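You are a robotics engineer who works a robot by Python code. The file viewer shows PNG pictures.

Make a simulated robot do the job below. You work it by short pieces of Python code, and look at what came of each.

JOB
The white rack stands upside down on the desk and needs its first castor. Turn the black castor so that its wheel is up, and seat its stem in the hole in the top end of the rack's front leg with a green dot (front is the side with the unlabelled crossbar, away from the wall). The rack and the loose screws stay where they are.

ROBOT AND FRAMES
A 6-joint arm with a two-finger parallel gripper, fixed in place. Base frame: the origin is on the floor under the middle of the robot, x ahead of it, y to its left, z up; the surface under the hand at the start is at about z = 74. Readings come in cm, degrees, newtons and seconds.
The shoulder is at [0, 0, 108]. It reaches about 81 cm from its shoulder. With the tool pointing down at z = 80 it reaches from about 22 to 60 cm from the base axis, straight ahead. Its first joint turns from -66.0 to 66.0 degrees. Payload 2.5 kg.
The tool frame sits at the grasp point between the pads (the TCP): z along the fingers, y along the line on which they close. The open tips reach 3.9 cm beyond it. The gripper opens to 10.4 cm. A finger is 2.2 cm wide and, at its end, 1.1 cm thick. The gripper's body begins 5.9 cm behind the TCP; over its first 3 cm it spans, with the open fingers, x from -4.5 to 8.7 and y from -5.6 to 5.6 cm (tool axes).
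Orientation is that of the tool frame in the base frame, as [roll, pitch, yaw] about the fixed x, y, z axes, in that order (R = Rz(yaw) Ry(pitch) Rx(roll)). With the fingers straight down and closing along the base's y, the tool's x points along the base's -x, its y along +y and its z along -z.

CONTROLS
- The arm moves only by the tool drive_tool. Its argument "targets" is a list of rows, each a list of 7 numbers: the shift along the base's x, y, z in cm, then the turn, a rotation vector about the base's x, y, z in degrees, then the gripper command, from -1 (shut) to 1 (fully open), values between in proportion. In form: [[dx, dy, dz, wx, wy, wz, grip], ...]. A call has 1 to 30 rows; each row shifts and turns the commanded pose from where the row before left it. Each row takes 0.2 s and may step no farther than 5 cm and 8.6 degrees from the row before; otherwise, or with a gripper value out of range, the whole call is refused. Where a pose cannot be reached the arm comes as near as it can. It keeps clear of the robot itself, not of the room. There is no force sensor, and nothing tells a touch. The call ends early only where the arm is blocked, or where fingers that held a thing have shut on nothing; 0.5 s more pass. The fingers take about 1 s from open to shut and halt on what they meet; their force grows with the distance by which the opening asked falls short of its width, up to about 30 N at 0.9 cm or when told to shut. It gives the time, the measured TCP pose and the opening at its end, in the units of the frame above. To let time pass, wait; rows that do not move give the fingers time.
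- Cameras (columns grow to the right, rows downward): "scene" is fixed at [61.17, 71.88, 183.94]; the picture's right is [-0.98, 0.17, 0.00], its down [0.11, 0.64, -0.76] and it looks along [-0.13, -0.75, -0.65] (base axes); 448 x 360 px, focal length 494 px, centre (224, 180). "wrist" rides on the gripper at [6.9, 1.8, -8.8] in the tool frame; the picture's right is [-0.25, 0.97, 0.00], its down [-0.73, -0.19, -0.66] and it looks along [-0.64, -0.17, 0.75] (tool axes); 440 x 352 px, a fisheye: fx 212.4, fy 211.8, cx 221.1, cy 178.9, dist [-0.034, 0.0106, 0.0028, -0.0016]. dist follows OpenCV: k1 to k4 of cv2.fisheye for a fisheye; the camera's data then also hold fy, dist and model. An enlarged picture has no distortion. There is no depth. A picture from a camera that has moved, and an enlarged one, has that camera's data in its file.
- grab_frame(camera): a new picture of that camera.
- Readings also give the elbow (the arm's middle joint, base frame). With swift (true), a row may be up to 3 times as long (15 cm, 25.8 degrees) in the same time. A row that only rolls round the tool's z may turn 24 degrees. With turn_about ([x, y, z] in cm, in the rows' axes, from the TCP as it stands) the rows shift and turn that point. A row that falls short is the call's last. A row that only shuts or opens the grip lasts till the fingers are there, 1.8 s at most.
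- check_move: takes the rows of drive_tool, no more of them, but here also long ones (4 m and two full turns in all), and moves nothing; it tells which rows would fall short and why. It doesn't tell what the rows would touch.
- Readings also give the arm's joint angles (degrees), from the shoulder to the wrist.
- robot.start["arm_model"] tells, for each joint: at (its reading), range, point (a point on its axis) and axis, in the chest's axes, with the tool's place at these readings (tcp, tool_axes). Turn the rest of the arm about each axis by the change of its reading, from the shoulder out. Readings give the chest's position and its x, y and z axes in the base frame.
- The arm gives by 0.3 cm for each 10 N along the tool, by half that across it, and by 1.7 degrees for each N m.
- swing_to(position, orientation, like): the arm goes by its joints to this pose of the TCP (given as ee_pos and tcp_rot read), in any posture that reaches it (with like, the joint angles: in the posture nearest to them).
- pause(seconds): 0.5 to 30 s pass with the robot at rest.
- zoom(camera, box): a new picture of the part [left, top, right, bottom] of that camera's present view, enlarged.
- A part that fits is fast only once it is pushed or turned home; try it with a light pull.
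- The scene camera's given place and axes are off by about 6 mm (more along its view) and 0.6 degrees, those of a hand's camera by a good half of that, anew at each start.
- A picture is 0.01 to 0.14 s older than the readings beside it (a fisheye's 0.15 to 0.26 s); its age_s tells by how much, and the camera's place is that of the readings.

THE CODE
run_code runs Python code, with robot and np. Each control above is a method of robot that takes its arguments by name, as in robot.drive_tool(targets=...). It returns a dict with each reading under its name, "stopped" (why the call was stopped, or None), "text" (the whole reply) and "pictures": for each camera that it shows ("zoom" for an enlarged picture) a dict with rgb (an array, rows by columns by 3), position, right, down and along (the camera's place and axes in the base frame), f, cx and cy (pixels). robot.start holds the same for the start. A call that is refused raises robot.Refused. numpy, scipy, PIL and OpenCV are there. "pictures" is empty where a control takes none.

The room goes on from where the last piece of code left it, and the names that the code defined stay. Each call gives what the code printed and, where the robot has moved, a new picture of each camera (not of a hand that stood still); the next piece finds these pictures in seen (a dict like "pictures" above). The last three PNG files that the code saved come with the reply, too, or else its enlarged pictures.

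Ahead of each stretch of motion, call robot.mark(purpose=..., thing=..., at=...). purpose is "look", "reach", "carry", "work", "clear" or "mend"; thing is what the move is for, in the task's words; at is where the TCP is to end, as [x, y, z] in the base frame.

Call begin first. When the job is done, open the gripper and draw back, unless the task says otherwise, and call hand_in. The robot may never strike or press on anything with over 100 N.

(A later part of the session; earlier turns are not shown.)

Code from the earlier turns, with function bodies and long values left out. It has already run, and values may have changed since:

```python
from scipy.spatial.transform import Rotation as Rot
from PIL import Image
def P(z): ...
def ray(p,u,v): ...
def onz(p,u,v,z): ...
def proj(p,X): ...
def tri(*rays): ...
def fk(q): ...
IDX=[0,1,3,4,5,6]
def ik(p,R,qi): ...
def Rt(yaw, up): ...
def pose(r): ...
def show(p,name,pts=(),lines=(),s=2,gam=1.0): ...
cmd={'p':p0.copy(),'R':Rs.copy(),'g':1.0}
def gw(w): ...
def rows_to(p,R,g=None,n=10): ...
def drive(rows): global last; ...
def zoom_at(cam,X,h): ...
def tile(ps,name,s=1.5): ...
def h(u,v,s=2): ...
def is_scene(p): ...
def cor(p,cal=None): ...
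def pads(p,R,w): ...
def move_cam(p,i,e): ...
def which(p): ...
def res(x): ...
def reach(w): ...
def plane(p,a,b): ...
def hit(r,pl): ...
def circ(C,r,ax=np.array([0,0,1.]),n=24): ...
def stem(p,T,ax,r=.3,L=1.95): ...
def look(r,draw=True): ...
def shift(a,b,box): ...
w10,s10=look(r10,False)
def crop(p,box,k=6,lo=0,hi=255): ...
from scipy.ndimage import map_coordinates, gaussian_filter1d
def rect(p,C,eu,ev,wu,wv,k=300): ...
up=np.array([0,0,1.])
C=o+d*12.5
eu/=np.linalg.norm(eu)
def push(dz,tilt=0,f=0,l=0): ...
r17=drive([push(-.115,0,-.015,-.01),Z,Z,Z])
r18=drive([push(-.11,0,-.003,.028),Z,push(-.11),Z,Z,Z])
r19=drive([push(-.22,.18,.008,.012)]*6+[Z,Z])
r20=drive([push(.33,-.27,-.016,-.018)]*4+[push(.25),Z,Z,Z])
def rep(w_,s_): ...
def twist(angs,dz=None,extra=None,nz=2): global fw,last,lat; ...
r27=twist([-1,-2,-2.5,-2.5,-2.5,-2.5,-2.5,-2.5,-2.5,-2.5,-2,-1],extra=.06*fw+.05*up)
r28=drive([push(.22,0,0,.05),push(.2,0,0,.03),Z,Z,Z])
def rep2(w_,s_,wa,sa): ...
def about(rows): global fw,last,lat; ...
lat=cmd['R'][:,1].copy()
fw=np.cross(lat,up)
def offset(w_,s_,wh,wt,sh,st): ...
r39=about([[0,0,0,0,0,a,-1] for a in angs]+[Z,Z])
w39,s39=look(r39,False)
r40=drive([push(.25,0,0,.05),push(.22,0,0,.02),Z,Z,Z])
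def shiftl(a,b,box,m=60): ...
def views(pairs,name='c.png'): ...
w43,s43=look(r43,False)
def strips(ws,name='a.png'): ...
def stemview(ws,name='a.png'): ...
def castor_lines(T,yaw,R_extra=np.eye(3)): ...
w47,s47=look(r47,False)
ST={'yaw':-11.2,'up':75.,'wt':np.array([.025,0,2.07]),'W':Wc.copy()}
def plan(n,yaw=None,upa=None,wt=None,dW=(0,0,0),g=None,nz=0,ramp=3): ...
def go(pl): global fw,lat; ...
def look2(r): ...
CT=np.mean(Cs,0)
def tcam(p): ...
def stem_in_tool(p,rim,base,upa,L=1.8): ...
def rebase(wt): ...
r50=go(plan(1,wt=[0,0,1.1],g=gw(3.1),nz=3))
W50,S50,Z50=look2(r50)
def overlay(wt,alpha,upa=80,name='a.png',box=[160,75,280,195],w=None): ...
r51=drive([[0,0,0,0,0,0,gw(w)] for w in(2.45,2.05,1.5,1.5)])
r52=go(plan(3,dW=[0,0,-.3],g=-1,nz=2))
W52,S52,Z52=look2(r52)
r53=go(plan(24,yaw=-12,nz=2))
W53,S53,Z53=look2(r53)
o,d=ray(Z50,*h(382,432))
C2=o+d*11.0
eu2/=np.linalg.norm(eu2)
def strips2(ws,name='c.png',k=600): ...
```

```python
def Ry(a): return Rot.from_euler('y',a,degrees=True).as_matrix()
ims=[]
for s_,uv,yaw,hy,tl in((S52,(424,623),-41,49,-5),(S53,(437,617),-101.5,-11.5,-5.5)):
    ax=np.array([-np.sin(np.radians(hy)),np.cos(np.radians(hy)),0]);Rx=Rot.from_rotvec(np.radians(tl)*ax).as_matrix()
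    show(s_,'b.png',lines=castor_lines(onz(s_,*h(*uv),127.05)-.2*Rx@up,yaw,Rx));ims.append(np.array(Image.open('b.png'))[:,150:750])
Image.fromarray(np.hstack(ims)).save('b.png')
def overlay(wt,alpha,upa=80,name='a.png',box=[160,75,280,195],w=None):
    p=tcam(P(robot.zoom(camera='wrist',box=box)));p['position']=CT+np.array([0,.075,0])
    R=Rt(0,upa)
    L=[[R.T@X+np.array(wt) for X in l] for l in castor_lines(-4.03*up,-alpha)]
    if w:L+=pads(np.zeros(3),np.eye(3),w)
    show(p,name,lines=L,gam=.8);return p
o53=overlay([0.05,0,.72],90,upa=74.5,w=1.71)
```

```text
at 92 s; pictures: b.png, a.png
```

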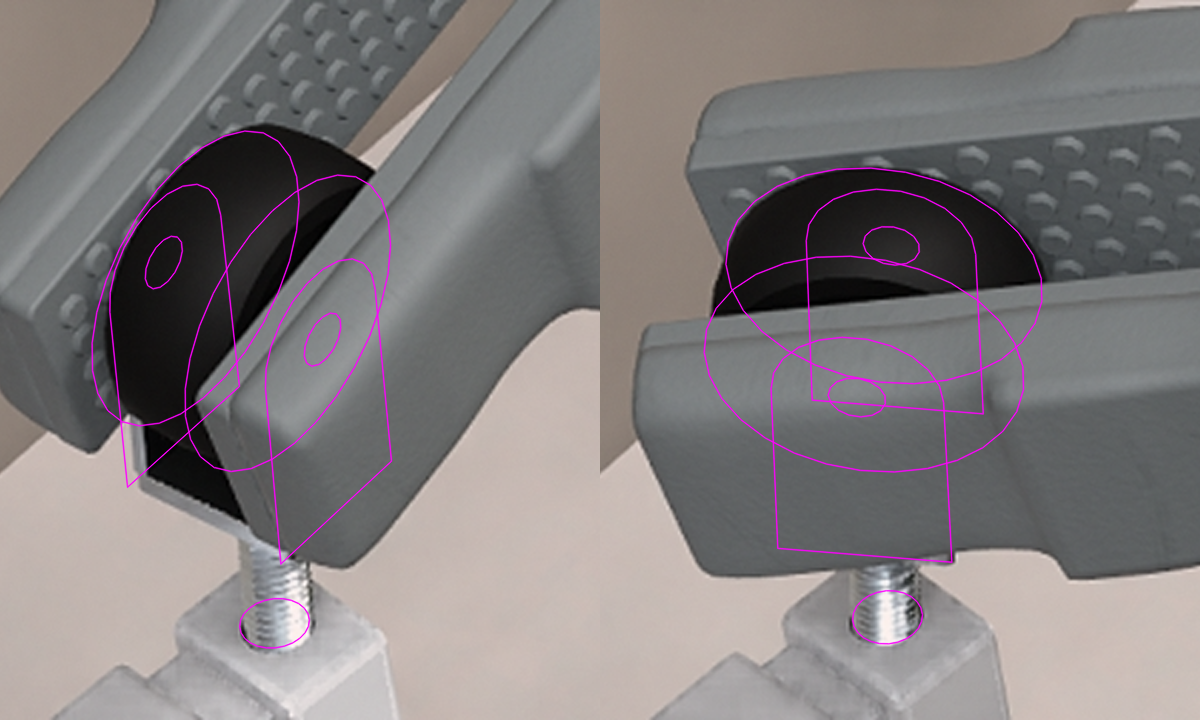

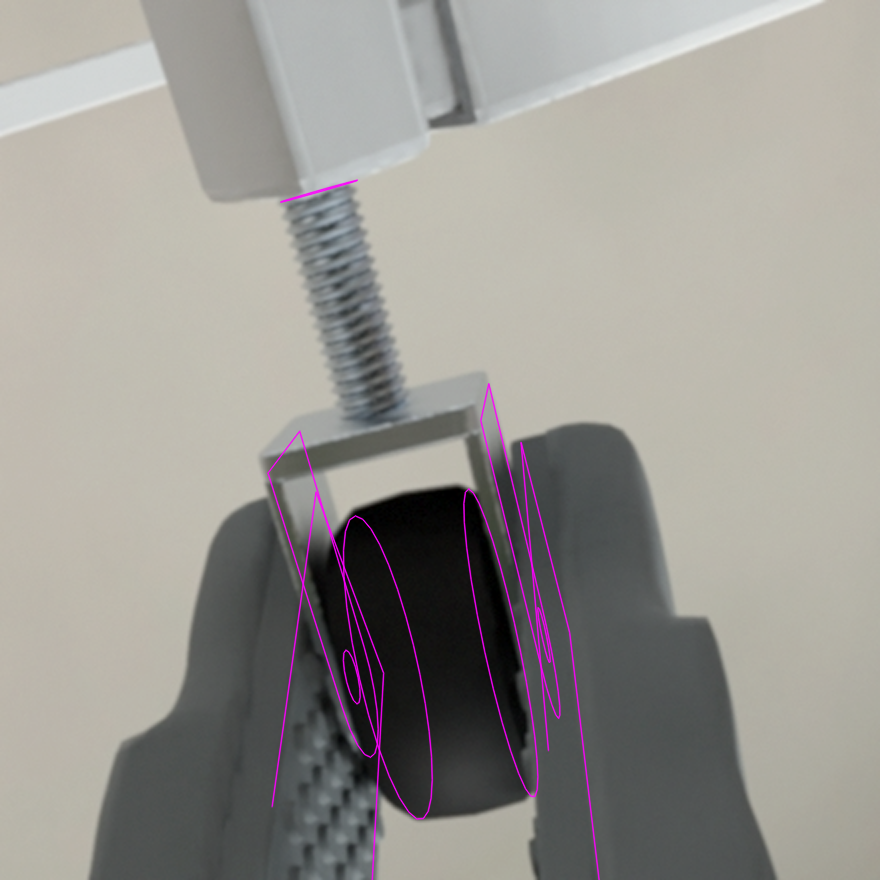

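```python
rebase([.05,0,.72])
pl=plan(8,yaw=-5,upa=74.5,dW=.385*fw+.02*up+.03*lat,nz=2)
print(ik(*pl[2][-1],np.array(r53['joint angles'])));cm=robot.check_move(targets=pl[0]);print(cm['text'])
if ik(*pl[2][-1],np.array(r53['joint angles']))[0][3]>20:
    r54=go(pl)
    W54,S54,Z54=look2(r54)
    ims=[]
    for w_,ref,Cc,e_ in((w47,w10,C,eu),(Z54,Z54,None,None)):
        if Cc is None:
            o,d=ray(Z54,*h(382,432));Cc=o+d*11.0;e_=np.cross(up,d);e_/=np.linalg.norm(e_)
        q=dict(ref);q['rgb']=w_['rgb'];im=rect(q,Cc,e_,up,1.1,(-.45,.35),600)
        ims.append(np.clip((im.astype(float)-60)*1.5,0,255).astype(np.uint8))
    Image.fromarray(np.vstack(ims)).save('c.png')
```

```text
(array([-26.882,  46.088,   0.   ,  33.231, -63.329,  47.731,  39.788]), 0.0)
every row is in reach
time: 93.9
ee_pos: [66.36, 21.72, 131.24]
tcp_rot: [179.5, 74.7, 174.6]
width: 1.71
joint angles: [-26.8, 46.9, 0.0, 31.4, -62.6, 48.4, 38.5]
elbow: [23.27, 11.6, 128.87]
joints allow a turn about the tool's z of: [130.0, -210.0]
chest position: [-0.04, 0.03, 108.06]
chest axes: [[1.0, 0.0, 0.0001], [0.0, 1.0, 0.0], [-0.0001, 0.0, 1.0]]
cmd [ 66.129  21.619 131.072] [180.   74.5 175. ]
at 94 s; pictures: scene, wrist, a.png, b.png, c.png
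```

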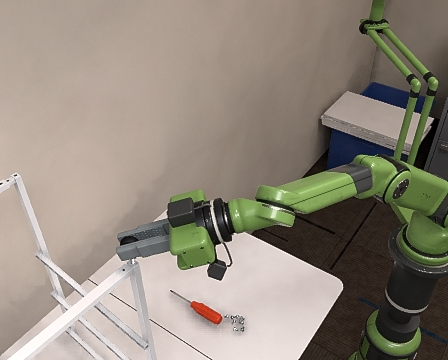

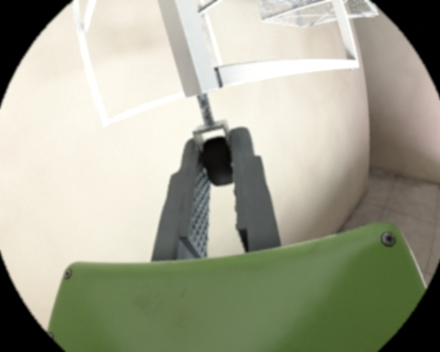

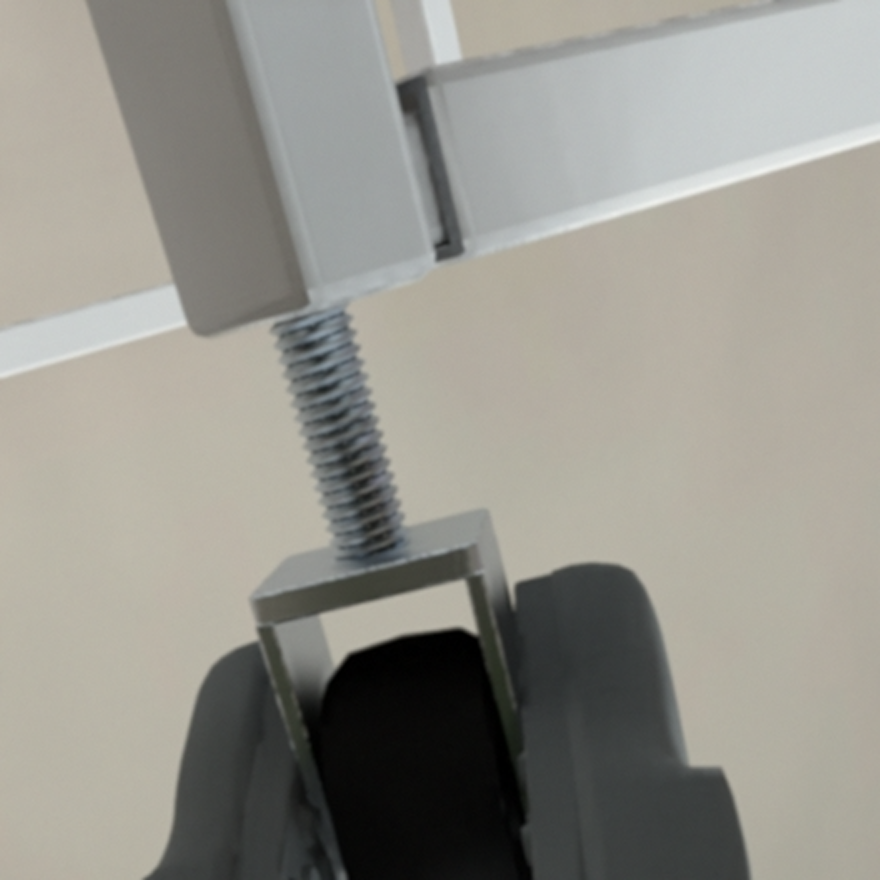

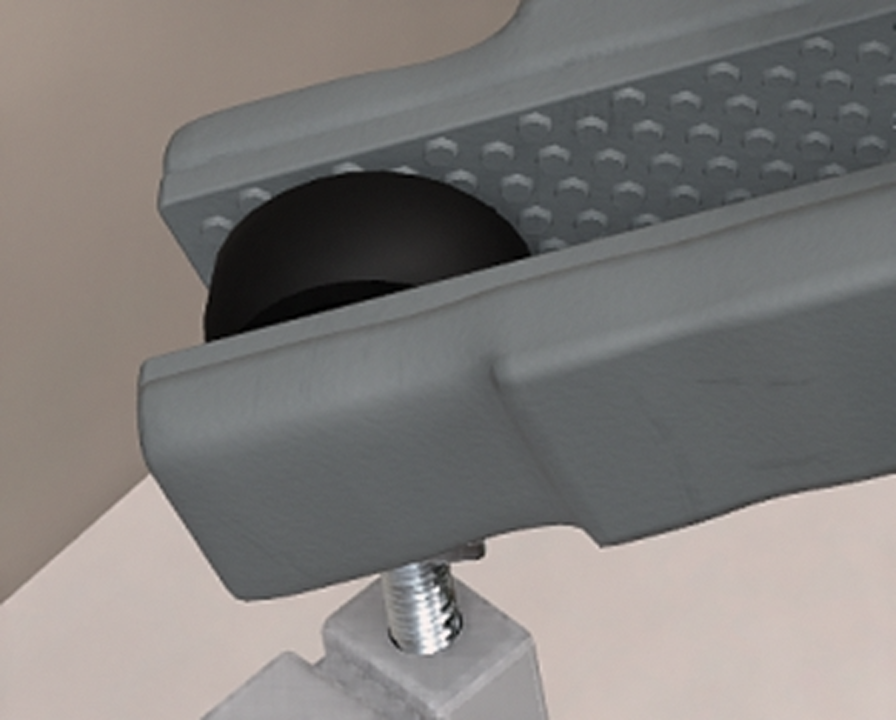

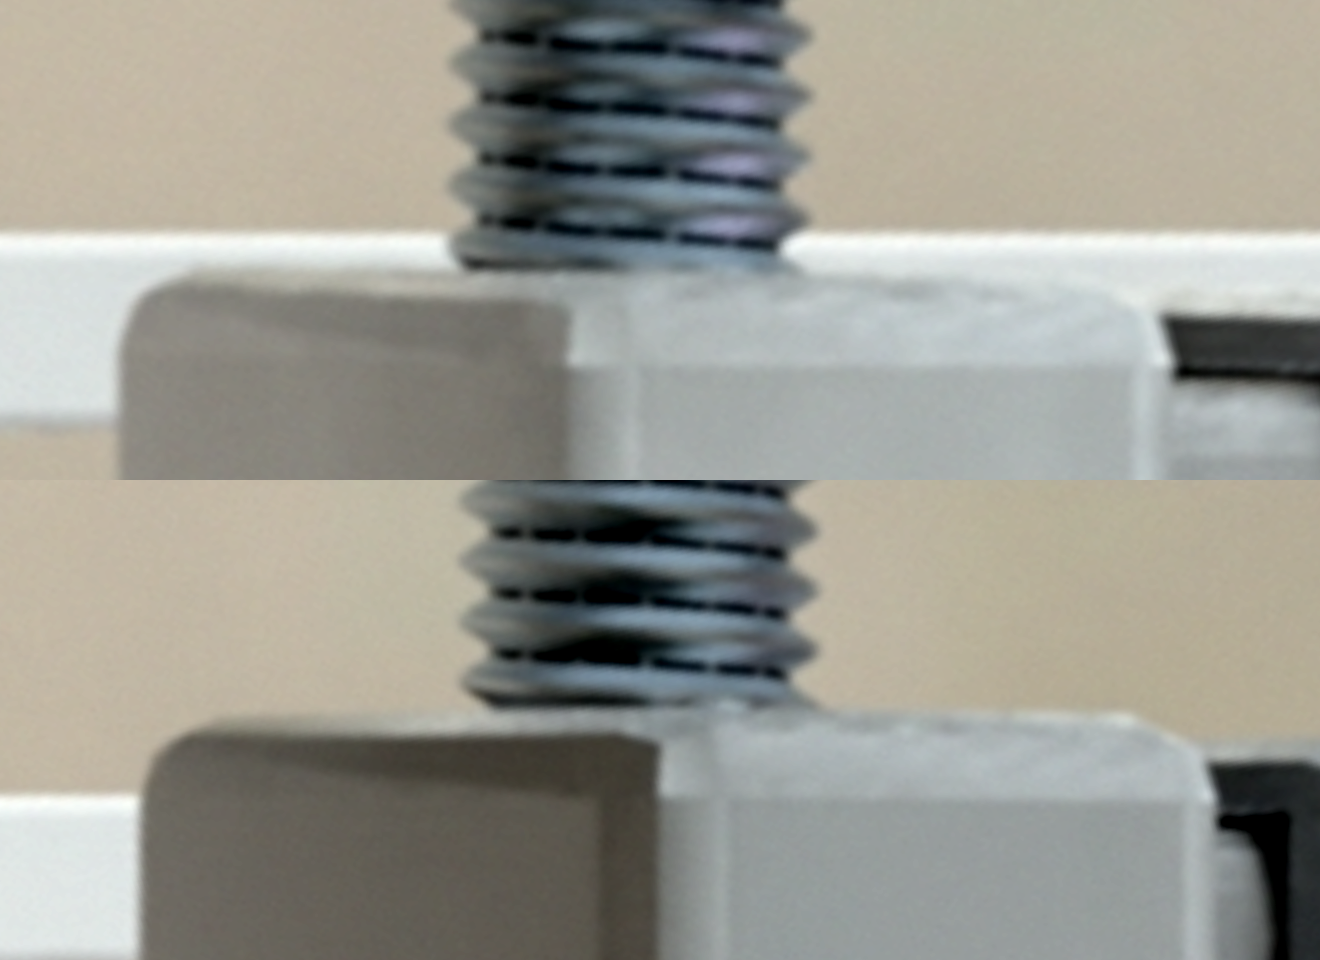

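```python
def big(w_,uv,D,k=800,ref=None):
    ref=ref or w_
    o,d=ray(ref,*h(*uv));Cc=o+d*D;e_=np.cross(up,d);e_/=np.linalg.norm(e_)
    q=dict(ref);q['rgb']=w_['rgb'];return rect(q,Cc,e_,up,1.1,(-.4,1.2),k).astype(float),o[2]-Cc[2]
def analyse(w_,uv,D,cols):
    im,hc=big(w_,uv,D);g=im.mean(2)
    out={}
    # thread phase from the dark root dashes, left and right of the axis
    ys=np.arange(100,900)
    col=np.abs(g[100:900]-gaussian_filter1d(g[100:900],60,axis=0)).mean(0);idx=np.where(col[500:1300]>col.max()*.25)[0]+500;cx=(idx[0]+idx[-1])//2
    prof=g[100:900,cx-160:cx-60].mean(1);prof=prof-gaussian_filter1d(prof,10)
    best=min(((np.interp(np.arange(ph,790,pt),np.arange(800),prof).mean(),pt,ph) for pt in np.arange(74,88,.05) for ph in np.arange(5,90,.5)))
    pt,ph=best[1:];last=100+ph+pt*np.floor((940-100-ph)/pt)
    L=[]
    for c in cols:
        pr=gaussian_filter1d(g[:,c-30:c+30].mean(1),3,order=1);y=1030+np.argmin(pr[1030:1140]);L.append((c-cx,int(y)))
    print('cx',cx,'pitch',round(pt,2),'last root',round(last,1),'line',L,'cam h',round(hc,2))
    return im
a=analyse(w47,(394,438),12.6,[850,1000,1200,1400,1480]);b=analyse(Z54,(382,432),11.0,[1000,1100,1300,1450,1550]);c_=analyse(w43,(405,436),12.6,[850,1000,1200,1400,1480]);d_=analyse(w39,(435,427),12.6,[850,1000,1200,1400,1480])
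Image.fromarray(np.clip((np.vstack([a[700:1200],b[700:1200]])-60)*1.6,0,255).astype(np.uint8)).save('a.png')
```

```text
cx 886 pitch 83.55 last root 935.9 line [(np.int64(-36), 1121), (np.int64(114), 1120), (np.int64(314), 1118), (np.int64(514), 1117), (np.int64(594), 1116)] cam h 0.03
cx 852 pitch 81.25 last root 915.7 line [(np.int64(148), 1104), (np.int64(248), 1103), (np.int64(448), 1105), (np.int64(598), 1106), (np.int64(698), 1107)] cam h -0.15
cx 883 pitch 83.45 last root 939.5 line [(np.int64(-33), 1121), (np.int64(117), 1120), (np.int64(317), 1120), (np.int64(517), 1119), (np.int64(597), 1118)] cam h 0.02
cx 858 pitch 83.5 last root 938.0 line [(np.int64(-8), 1107), (np.int64(142), 1107), (np.int64(342), 1105), (np.int64(542), 1106), (np.int64(622), 1107)] cam h -0.1
at 94 s; pictures: a.png
```

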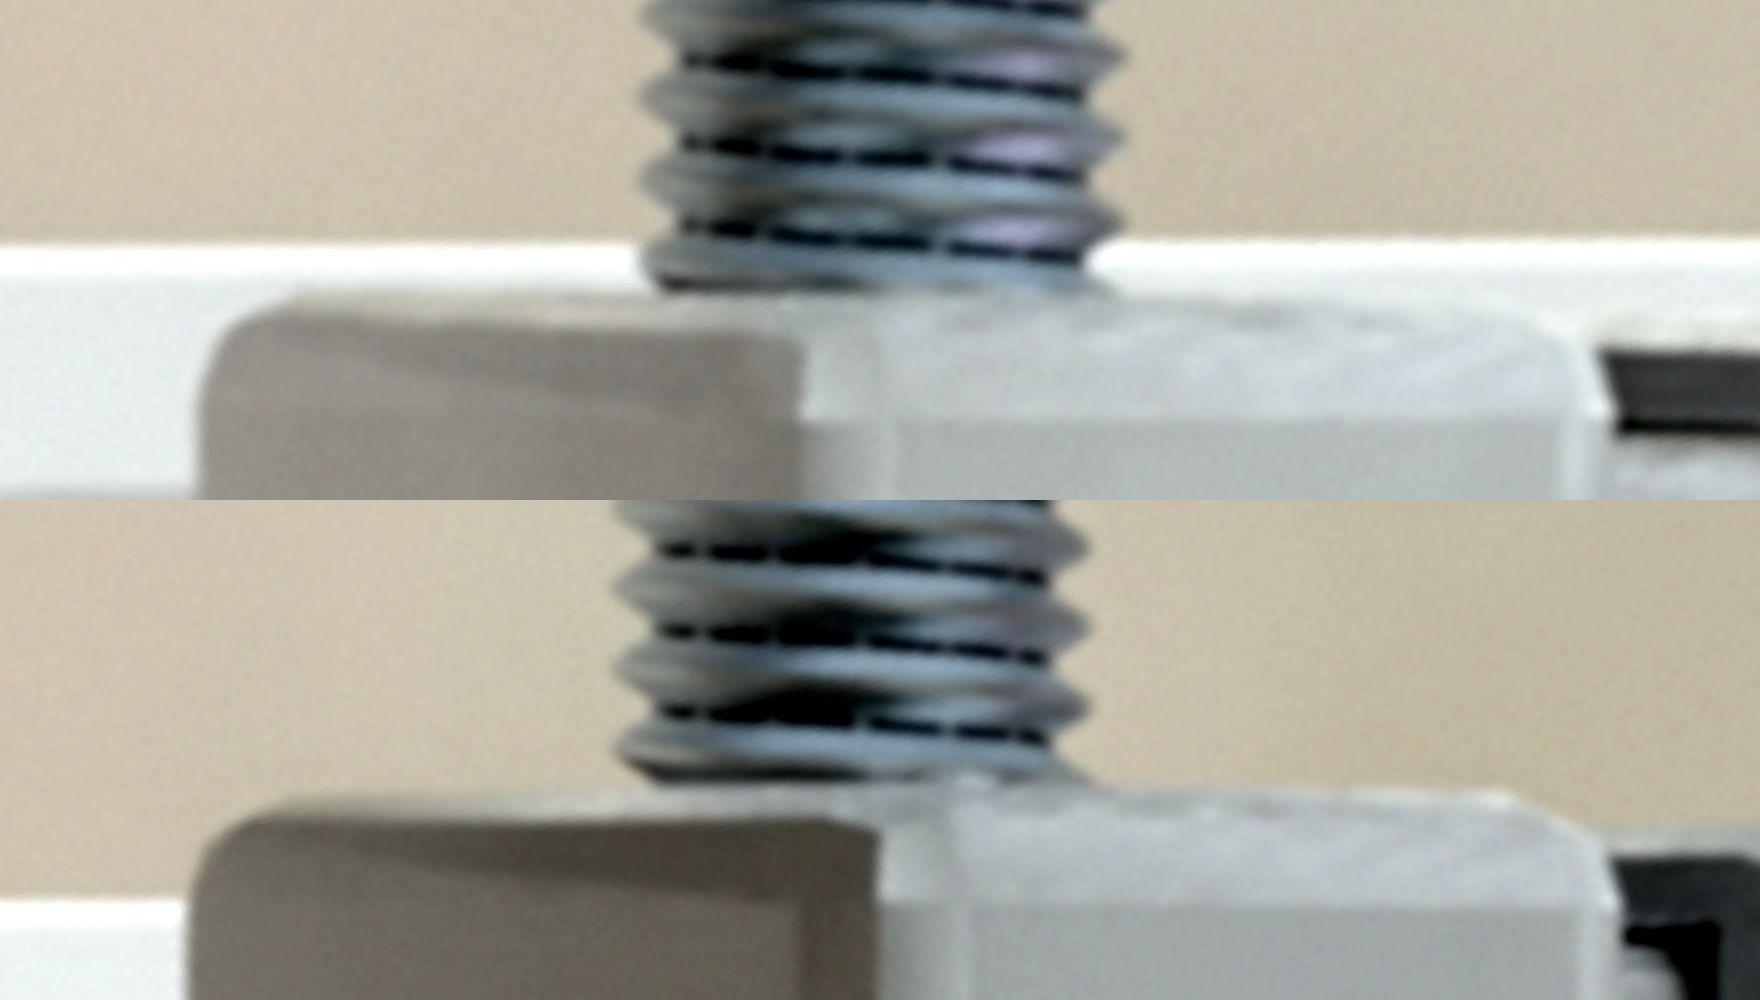

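```python
r55=go(plan(5,yaw=-7.5,upa=74.1,dW=-.42*up+.04*fw,nz=4))
W55,S55,Z55=look2(r55)
b=analyse(Z55,(382,432),11.0,[1000,1100,1300,1450,1550])
```

```text
time: 95.8
ee_pos: [66.23, 21.69, 131.15]
tcp_rot: [179.5, 74.8, 172.5]
width: 1.71
joint angles: [-27.5, 48.1, 0.0, 29.4, -65.4, 51.2, 39.4]
elbow: [23.27, 12.24, 128.13]
joints allow a turn about the tool's z of: [130.0, -210.0]
chest position: [-0.05, 0.03, 108.06]
chest axes: [[1.0, 0.0, 0.0002], [0.0, 1.0, 0.0], [-0.0002, 0.0, 1.0]]
cmd [ 66.173  21.645 130.656] [180.   74.1 172.5]
cx 849 pitch 81.35 last root 916.1 line [(np.int64(151), 1095), (np.int64(251), 1096), (np.int64(451), 1098), (np.int64(601), 1099), (np.int64(701), 1099)] cam h -0.23
at 96 s; pictures: scene, wrist, a.png, b.png, c.png
```

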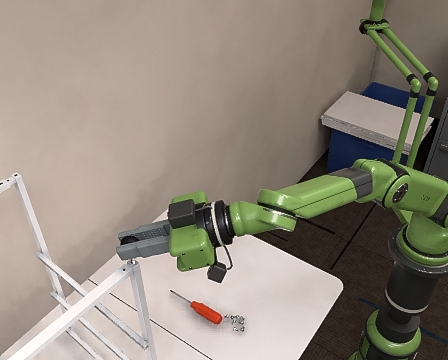

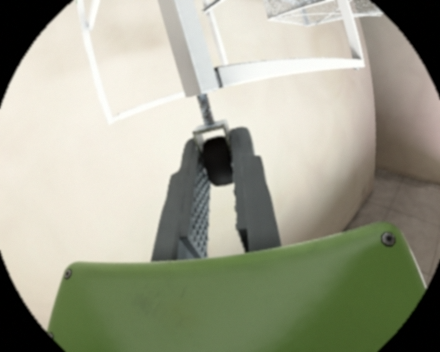

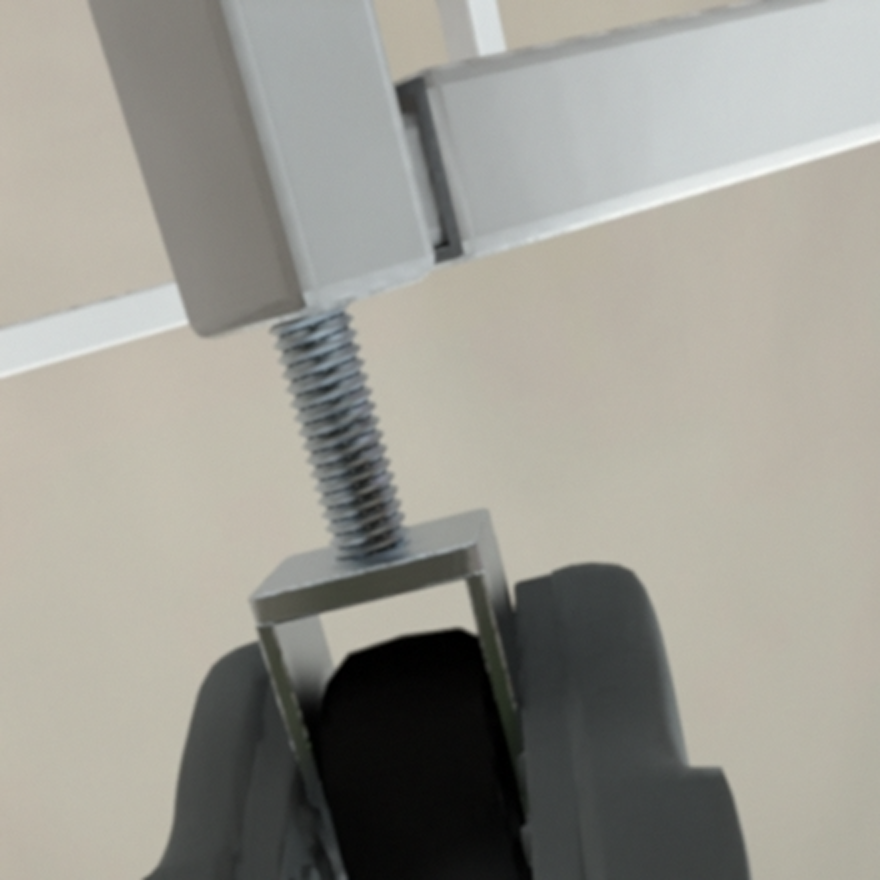

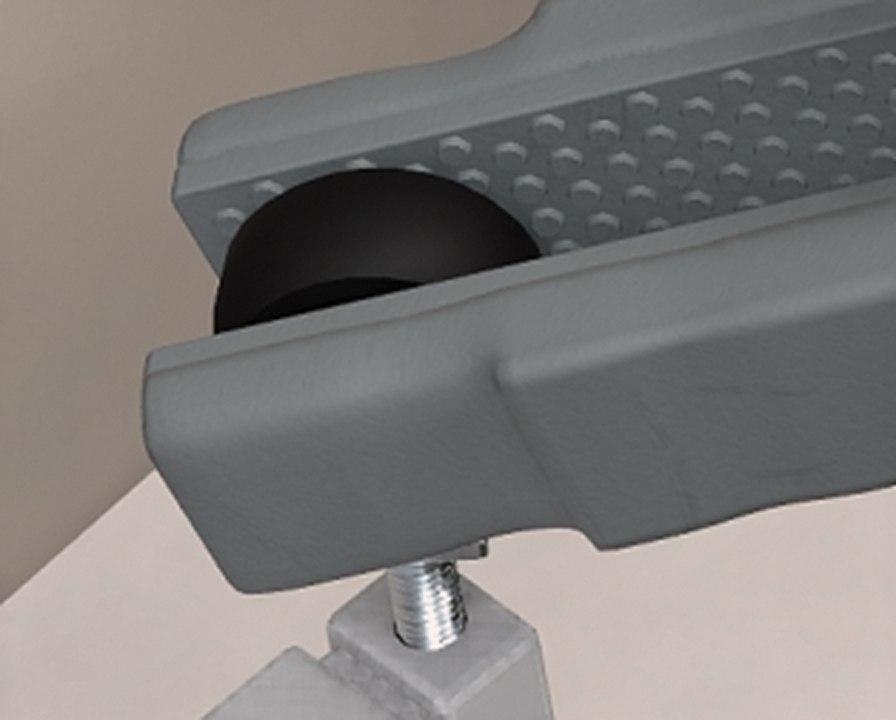

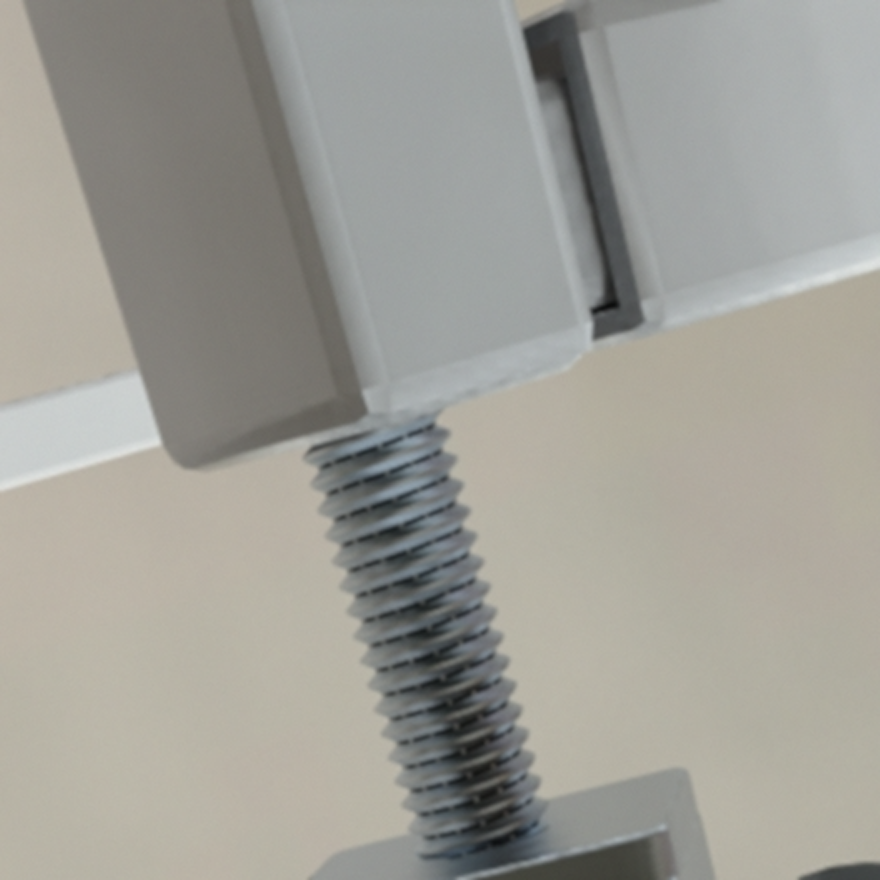

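```python
def dev(r,cp,yaw,pt):
    qm=np.array(r['joint angles']);qc,e=ik(np.array(cp),Rt(yaw,pt),qm);return (qm-qc)[IDX],qc
d19,q19=dev(r19,[64.98,20.28,129.933],36,73.92);d20,q20=dev(r20,[64.971,20.184,131.503],36,75);d18,_=dev(r17,[65.003,20.173,131.473],36,75)
print(d19-d20,d19-d18)
def adm(cp,yaw,pt,F,tip,q):
    R=Rt(yaw,pt);f=R.T@up*F;dp=R@(f*np.array([.015,.015,.03]));w=R@np.cross(tip/100,f)*1.7
    return (ik(np.array(cp)+dp,Rot.from_rotvec(np.radians(w)).as_matrix()@R,q)[0]-q)[IDX]
for F_ in(5,10,15,20,30,45,60):print(F_,adm([64.98,20.28,129.933],36,73.92,F_,np.array([3.87,0,2.9]),q19))
d54,q54=dev(r54,[66.129,21.619,131.072],-5,74.5);d55,q55=dev(r55,[66.173,21.645,130.656],-7.5,74.1);print('now',d55-d54)
for F_ in(5,10,25):print(F_,adm([66.173,21.645,130.656],-7.5,74.1,F_,np.array([3.93,0,1.8]),q55))
d39,q39=dev(r39,[64.716,21.807,131.263],-11.2,75);d40,_=dev(r40,[64.73,21.876,131.733],-11.2,75);print('39',d39-d40)
for F_ in(5,10,25):print(F_,adm([64.716,21.807,131.263],-11.2,75,F_,np.array([3.93,0,3.1]),q39))
d27,q27=dev(r27,[64.748,21.119,131.163],10,75);d28,_=dev(r28,[64.734,21.197,131.583],10,75);print('27',d27-d28)
for F_ in(5,10,25):print(F_,adm([64.748,21.119,131.163],10,75,F_,np.array([3.93,0,3.1]),q27))
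```

```text
[ 0.162 -0.728 -0.362  2.018 -0.381 -1.275] [ 0.08  -0.859  0.274  2.64  -1.167 -1.508]
5 [ 0.018 -0.073  0.071  0.273 -0.072 -0.202]
10 [ 0.035 -0.146  0.142  0.546 -0.143 -0.404]
15 [ 0.053 -0.218  0.211  0.819 -0.213 -0.606]
20 [ 0.07  -0.29   0.28   1.093 -0.282 -0.809]
30 [ 0.105 -0.433  0.415  1.64  -0.419 -1.216]
45 [ 0.157 -0.643  0.613  2.461 -0.617 -1.831]
60 [ 0.209 -0.85   0.803  3.284 -0.809 -2.448]
now [ 0.084 -1.045  1.894 -0.537 -1.689  1.476]
5 [-0.016 -0.003 -0.13   0.008  0.072 -0.111]
10 [-0.032 -0.005 -0.262  0.016  0.145 -0.223]
25 [-0.08  -0.006 -0.668  0.043  0.369 -0.567]
39 [-0.058  0.143 -0.836 -0.179  0.045 -0.393]
5 [-0.025 -0.088  0.128 -0.211 -0.102  0.224]
10 [-0.05  -0.174  0.255 -0.422 -0.204  0.447]
25 [-0.124 -0.428  0.623 -1.059 -0.499  1.112]
27 [ 0.008 -0.026 -0.406  0.114 -0.05  -0.247]
5 [-0.008 -0.079  0.096 -0.305 -0.168  0.377]
10 [-0.016 -0.157  0.191 -0.614 -0.335  0.757]
25 [-0.04  -0.387  0.471 -1.57  -0.828  1.923]
at 96 s; pictures: none, as the robot has not moved
```

```python
FB=[90,60,380,200]
F55=P(robot.zoom(camera='wrist',box=[85,85,145,145]));G55=P(robot.zoom(camera='wrist',box=[320,30,380,90]))
r56=go(plan(3,dW=.62*up,nz=3))
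W56,S56,Z56=look2(r56)
F56=P(robot.zoom(camera='wrist',box=[85,85,145,145]));G56=P(robot.zoom(camera='wrist',box=[320,30,380,90]))
b=analyse(Z56,(382,432),11.0,[1000,1100,1300,1450,1550])
print('far',shiftl(Z55,Z56,[10,360,120,500],40),'near',shiftl(Z55,Z56,[150,400,290,480],40),'hand',shiftl(S55,S56,[170,100,560,340]),'leg',shiftl(S55,S56,[320,590,385,660]),Z55['f'])
tile([F55,F56,G55,G56],'a.png',1)
for r in(r18,r19,r20,r55,r56):
    pj,Rj=fk(np.array(r['joint angles']));print(pj,r['ee_pos'],Rot.from_matrix(Rj).as_euler('xyz',degrees=True))
```

```text
time: 97.1
ee_pos: [66.41, 21.78, 131.07]
tcp_rot: [179.3, 74.0, 171.9]
width: 1.71
joint angles: [-27.6, 50.8, 0.0, 23.0, -63.2, 55.0, 34.1]
elbow: [24.03, 12.46, 126.62]
joints allow a turn about the tool's z of: [140.0, -200.0]
chest position: [-0.04, 0.03, 108.06]
chest axes: [[1.0, 0.0, 0.0001], [0.0, 1.0, 0.0], [-0.0001, 0.0, 1.0]]
cmd [ 66.173  21.645 131.276] [180.   74.1 172.5]
cx 851 pitch 81.15 last root 915.3 line [(np.int64(149), 1112), (np.int64(249), 1112), (np.int64(449), 1111), (np.int64(599), 1112), (np.int64(699), 1112)] cam h -0.06
far (9.0, 30.5, 0.996) near (-0.5, -2.5, 0.965) hand (-21.5, 8.5, 0.996) leg (-12.5, 9.5, 0.902) 1262.6
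[(440, 440, 3), (440, 440, 3), (440, 440, 3), (440, 440, 3)]
[ 64.983  20.179 131.413] [64.95, 20.22, 131.33] [-179.845   75.12  -143.802]
[ 64.812  20.171 131.378] [64.77, 20.23, 131.32] [-179.154   75.878 -143.392]
[ 64.994  20.182 131.458] [64.92, 20.11, 131.41] [-179.833   74.983 -144.041]
[ 66.241  21.635 131.092] [66.23, 21.69, 131.15] [179.653  74.817 172.666]
[ 66.38   21.759 131.187] [66.41, 21.78, 131.07] [179.462  74.004 172.15 ]
at 97 s; pictures: scene, wrist, b.png, c.png, a.png
```

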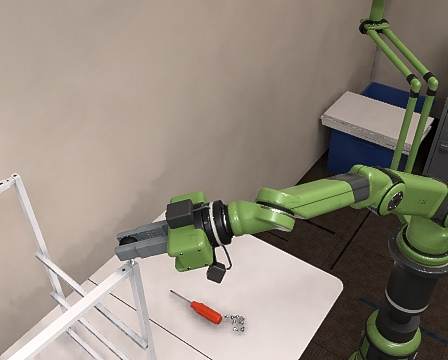

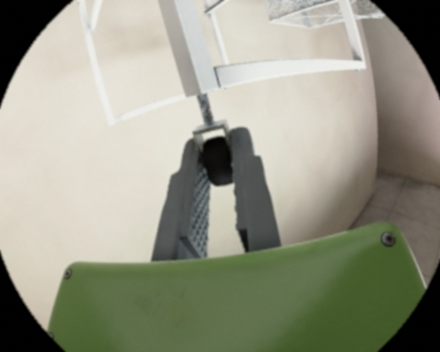

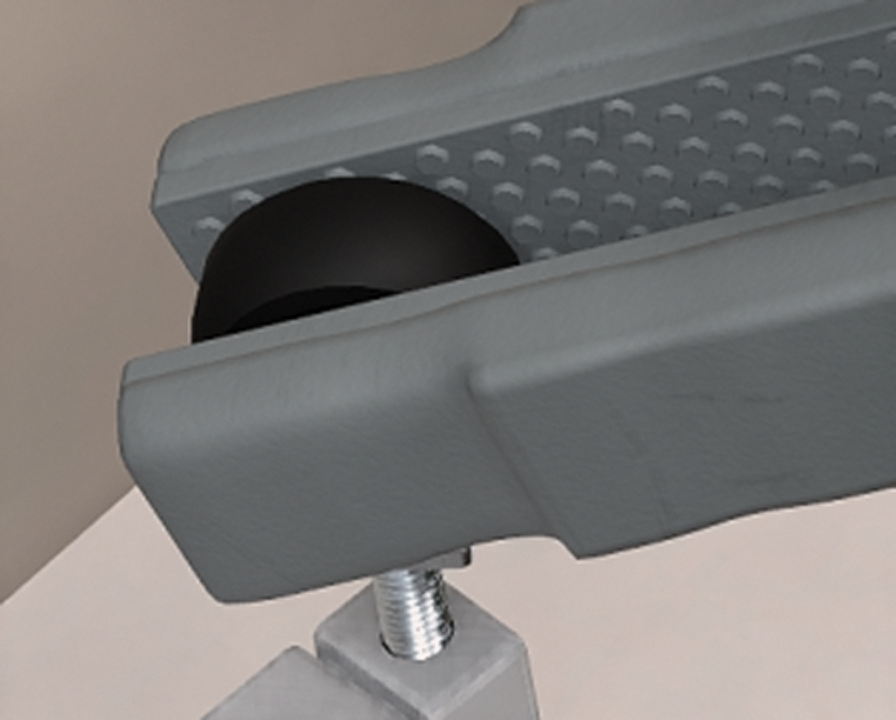

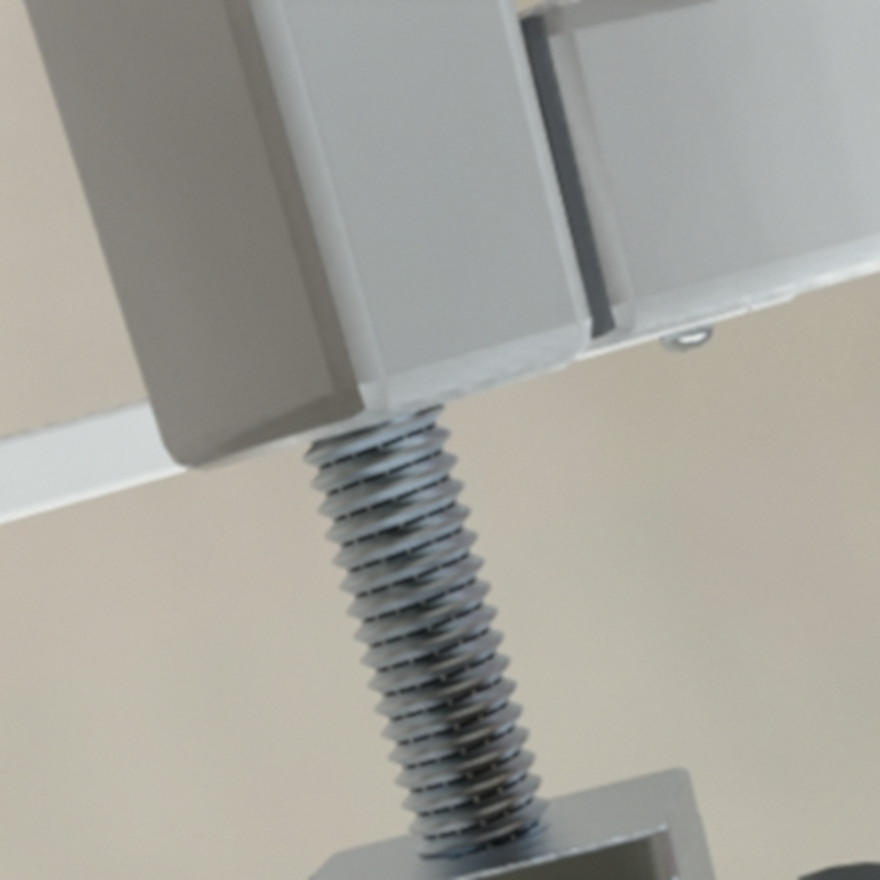

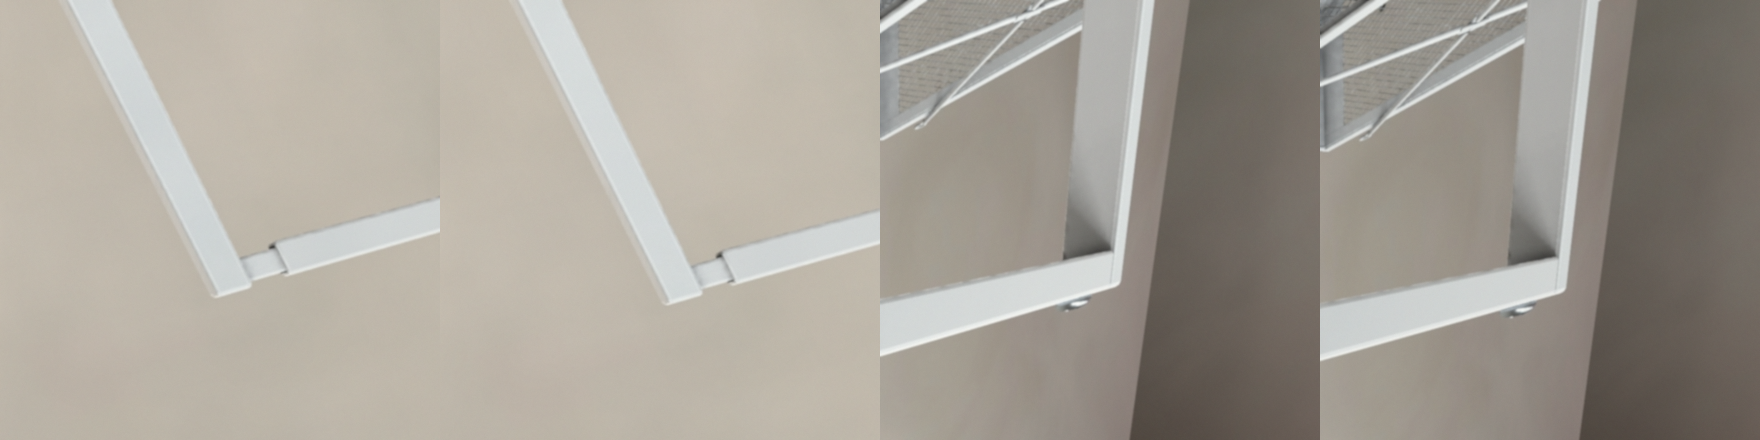

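```python
rad=np.array([np.cos(np.radians(25)),np.sin(np.radians(25)),0])
r57=go(plan(8,yaw=5,upa=74.3,dW=-.05*rad-.05*up,g=gw(1.26),nz=3))
robot.mark(purpose='work',thing="press the castor's stem home in the hole of the front leg",at=[float(x) for x in np.array(r57['ee_pos'])-1.8*up])
W57,S57,Z57=look2(r57)
b=analyse(Z57,(382,432),11.0,[1200,1300,1450,1550])
def state(Wn,Sn,Zn):
    print('in hand base',shiftl(W57,Wn,[245,500,500,640],60),'leg in wrist',shiftl(W57,Wn,[180,270,265,345],250),'hand',shiftl(S57,Sn,[170,100,560,340],150),'leg',shiftl(S55,Sn,[320,590,385,660]))
state(W57,S57,Z57)
```

```text
time: 99.4
ee_pos: [66.35, 21.53, 131.06]
tcp_rot: [179.4, 74.3, -175.4]
width: 1.71
joint angles: [-23.0, 41.2, 0.0, 42.4, -46.9, 32.8, 31.8]
elbow: [21.95, 9.26, 131.15]
joints allow a turn about the tool's z of: [140.0, -200.0]
chest position: [-0.04, 0.03, 108.06]
chest axes: [[1.0, 0.0, 0.0001], [0.0, 1.0, 0.0], [-0.0001, 0.0, 1.0]]
cmd [ 66.124  21.476 131.224] [ 180.    74.3 -175. ]
cx 863 pitch 81.15 last root 913.3 line [(np.int64(337), 1110), (np.int64(437), 1108), (np.int64(587), 1110), (np.int64(687), 1110)] cam h -0.13
in hand base (0.0, 0.0, 1.0) leg in wrist (0.0, 0.0, 1.0) hand (0.0, 0.0, 1.0) leg (-5.0, 5.0, 0.715)
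at 99 s; pictures: scene, wrist, a.png, b.png, c.png
```

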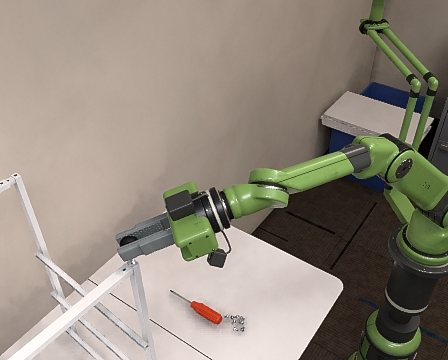

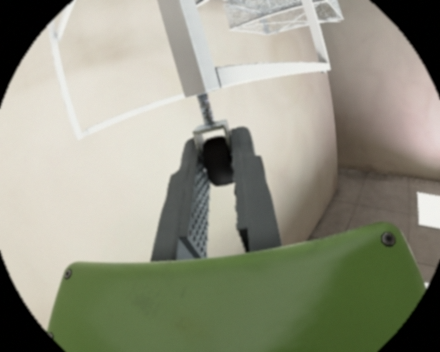

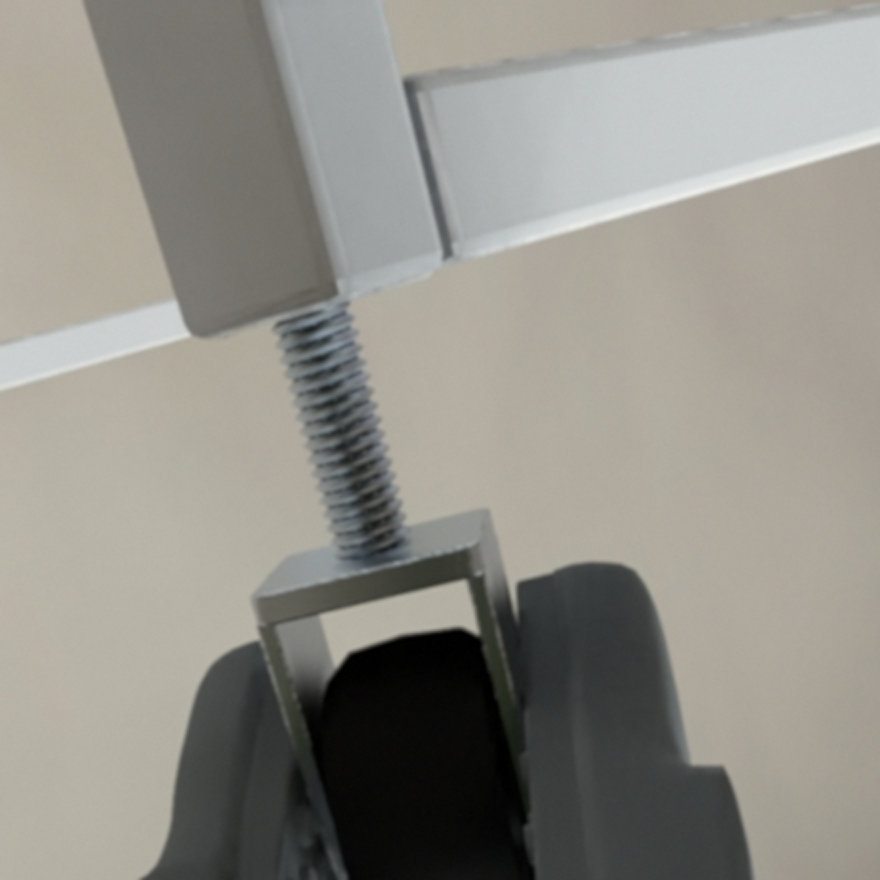

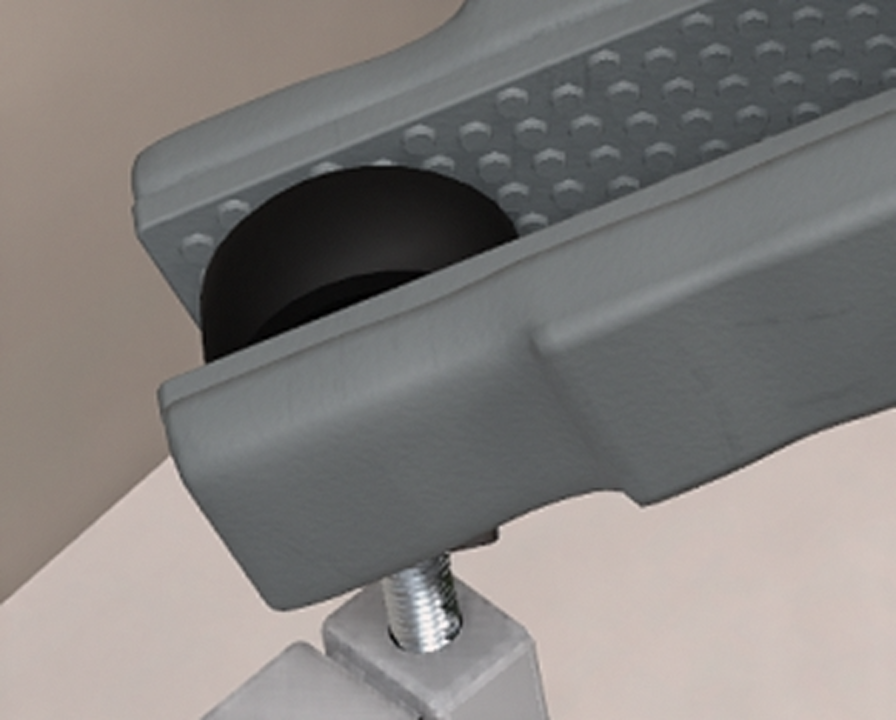

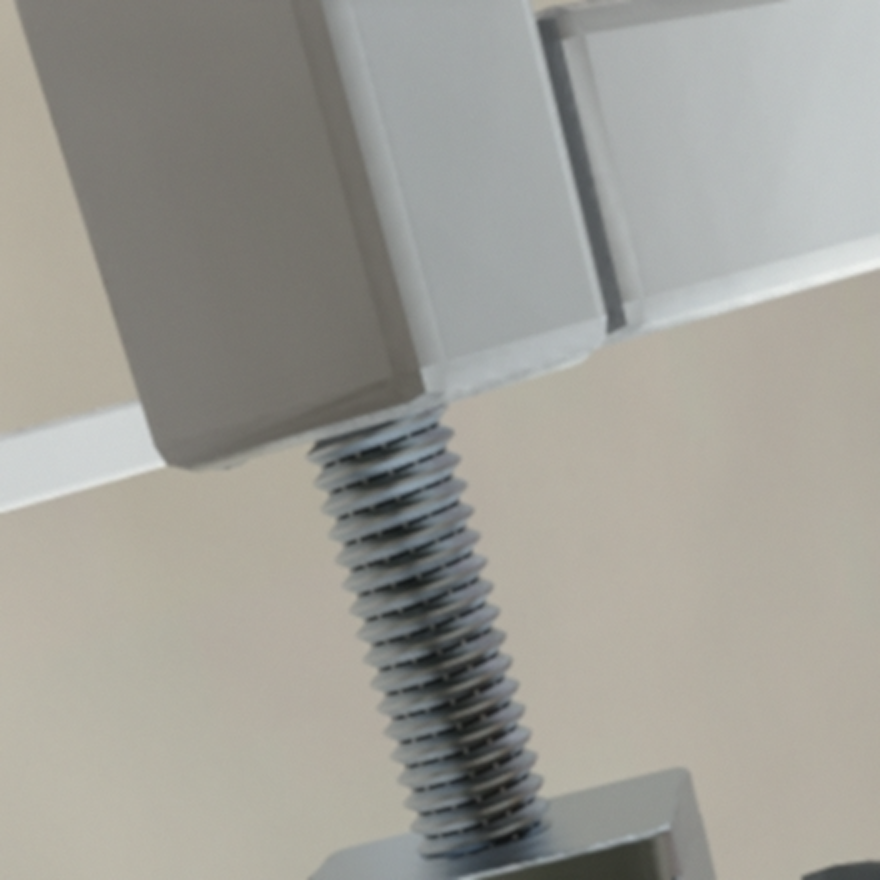

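```python
import inspect
W0,S0,Z0=look2(r57)
state(W0,S0,Z0)
_=analyse(Z0,(382,432),11.0,[1200,1300,1450,1550])
print(rad, fw, lat)
```

```text
in hand base (0.0, 0.0, 1.0) leg in wrist (0.0, 0.0, 0.999) hand (0.0, 0.0, 1.0) leg (-5.0, 5.0, 0.716)
cx 863 pitch 81.15 last root 913.3 line [(np.int64(337), 1109), (np.int64(437), 1109), (np.int64(587), 1110), (np.int64(687), 1109)] cam h -0.13
[0.906 0.423 0.   ] [ 0.996  0.087 -0.   ] [-0.087  0.996  0.   ]
at 99 s; pictures: a.png, b.png, c.png
```

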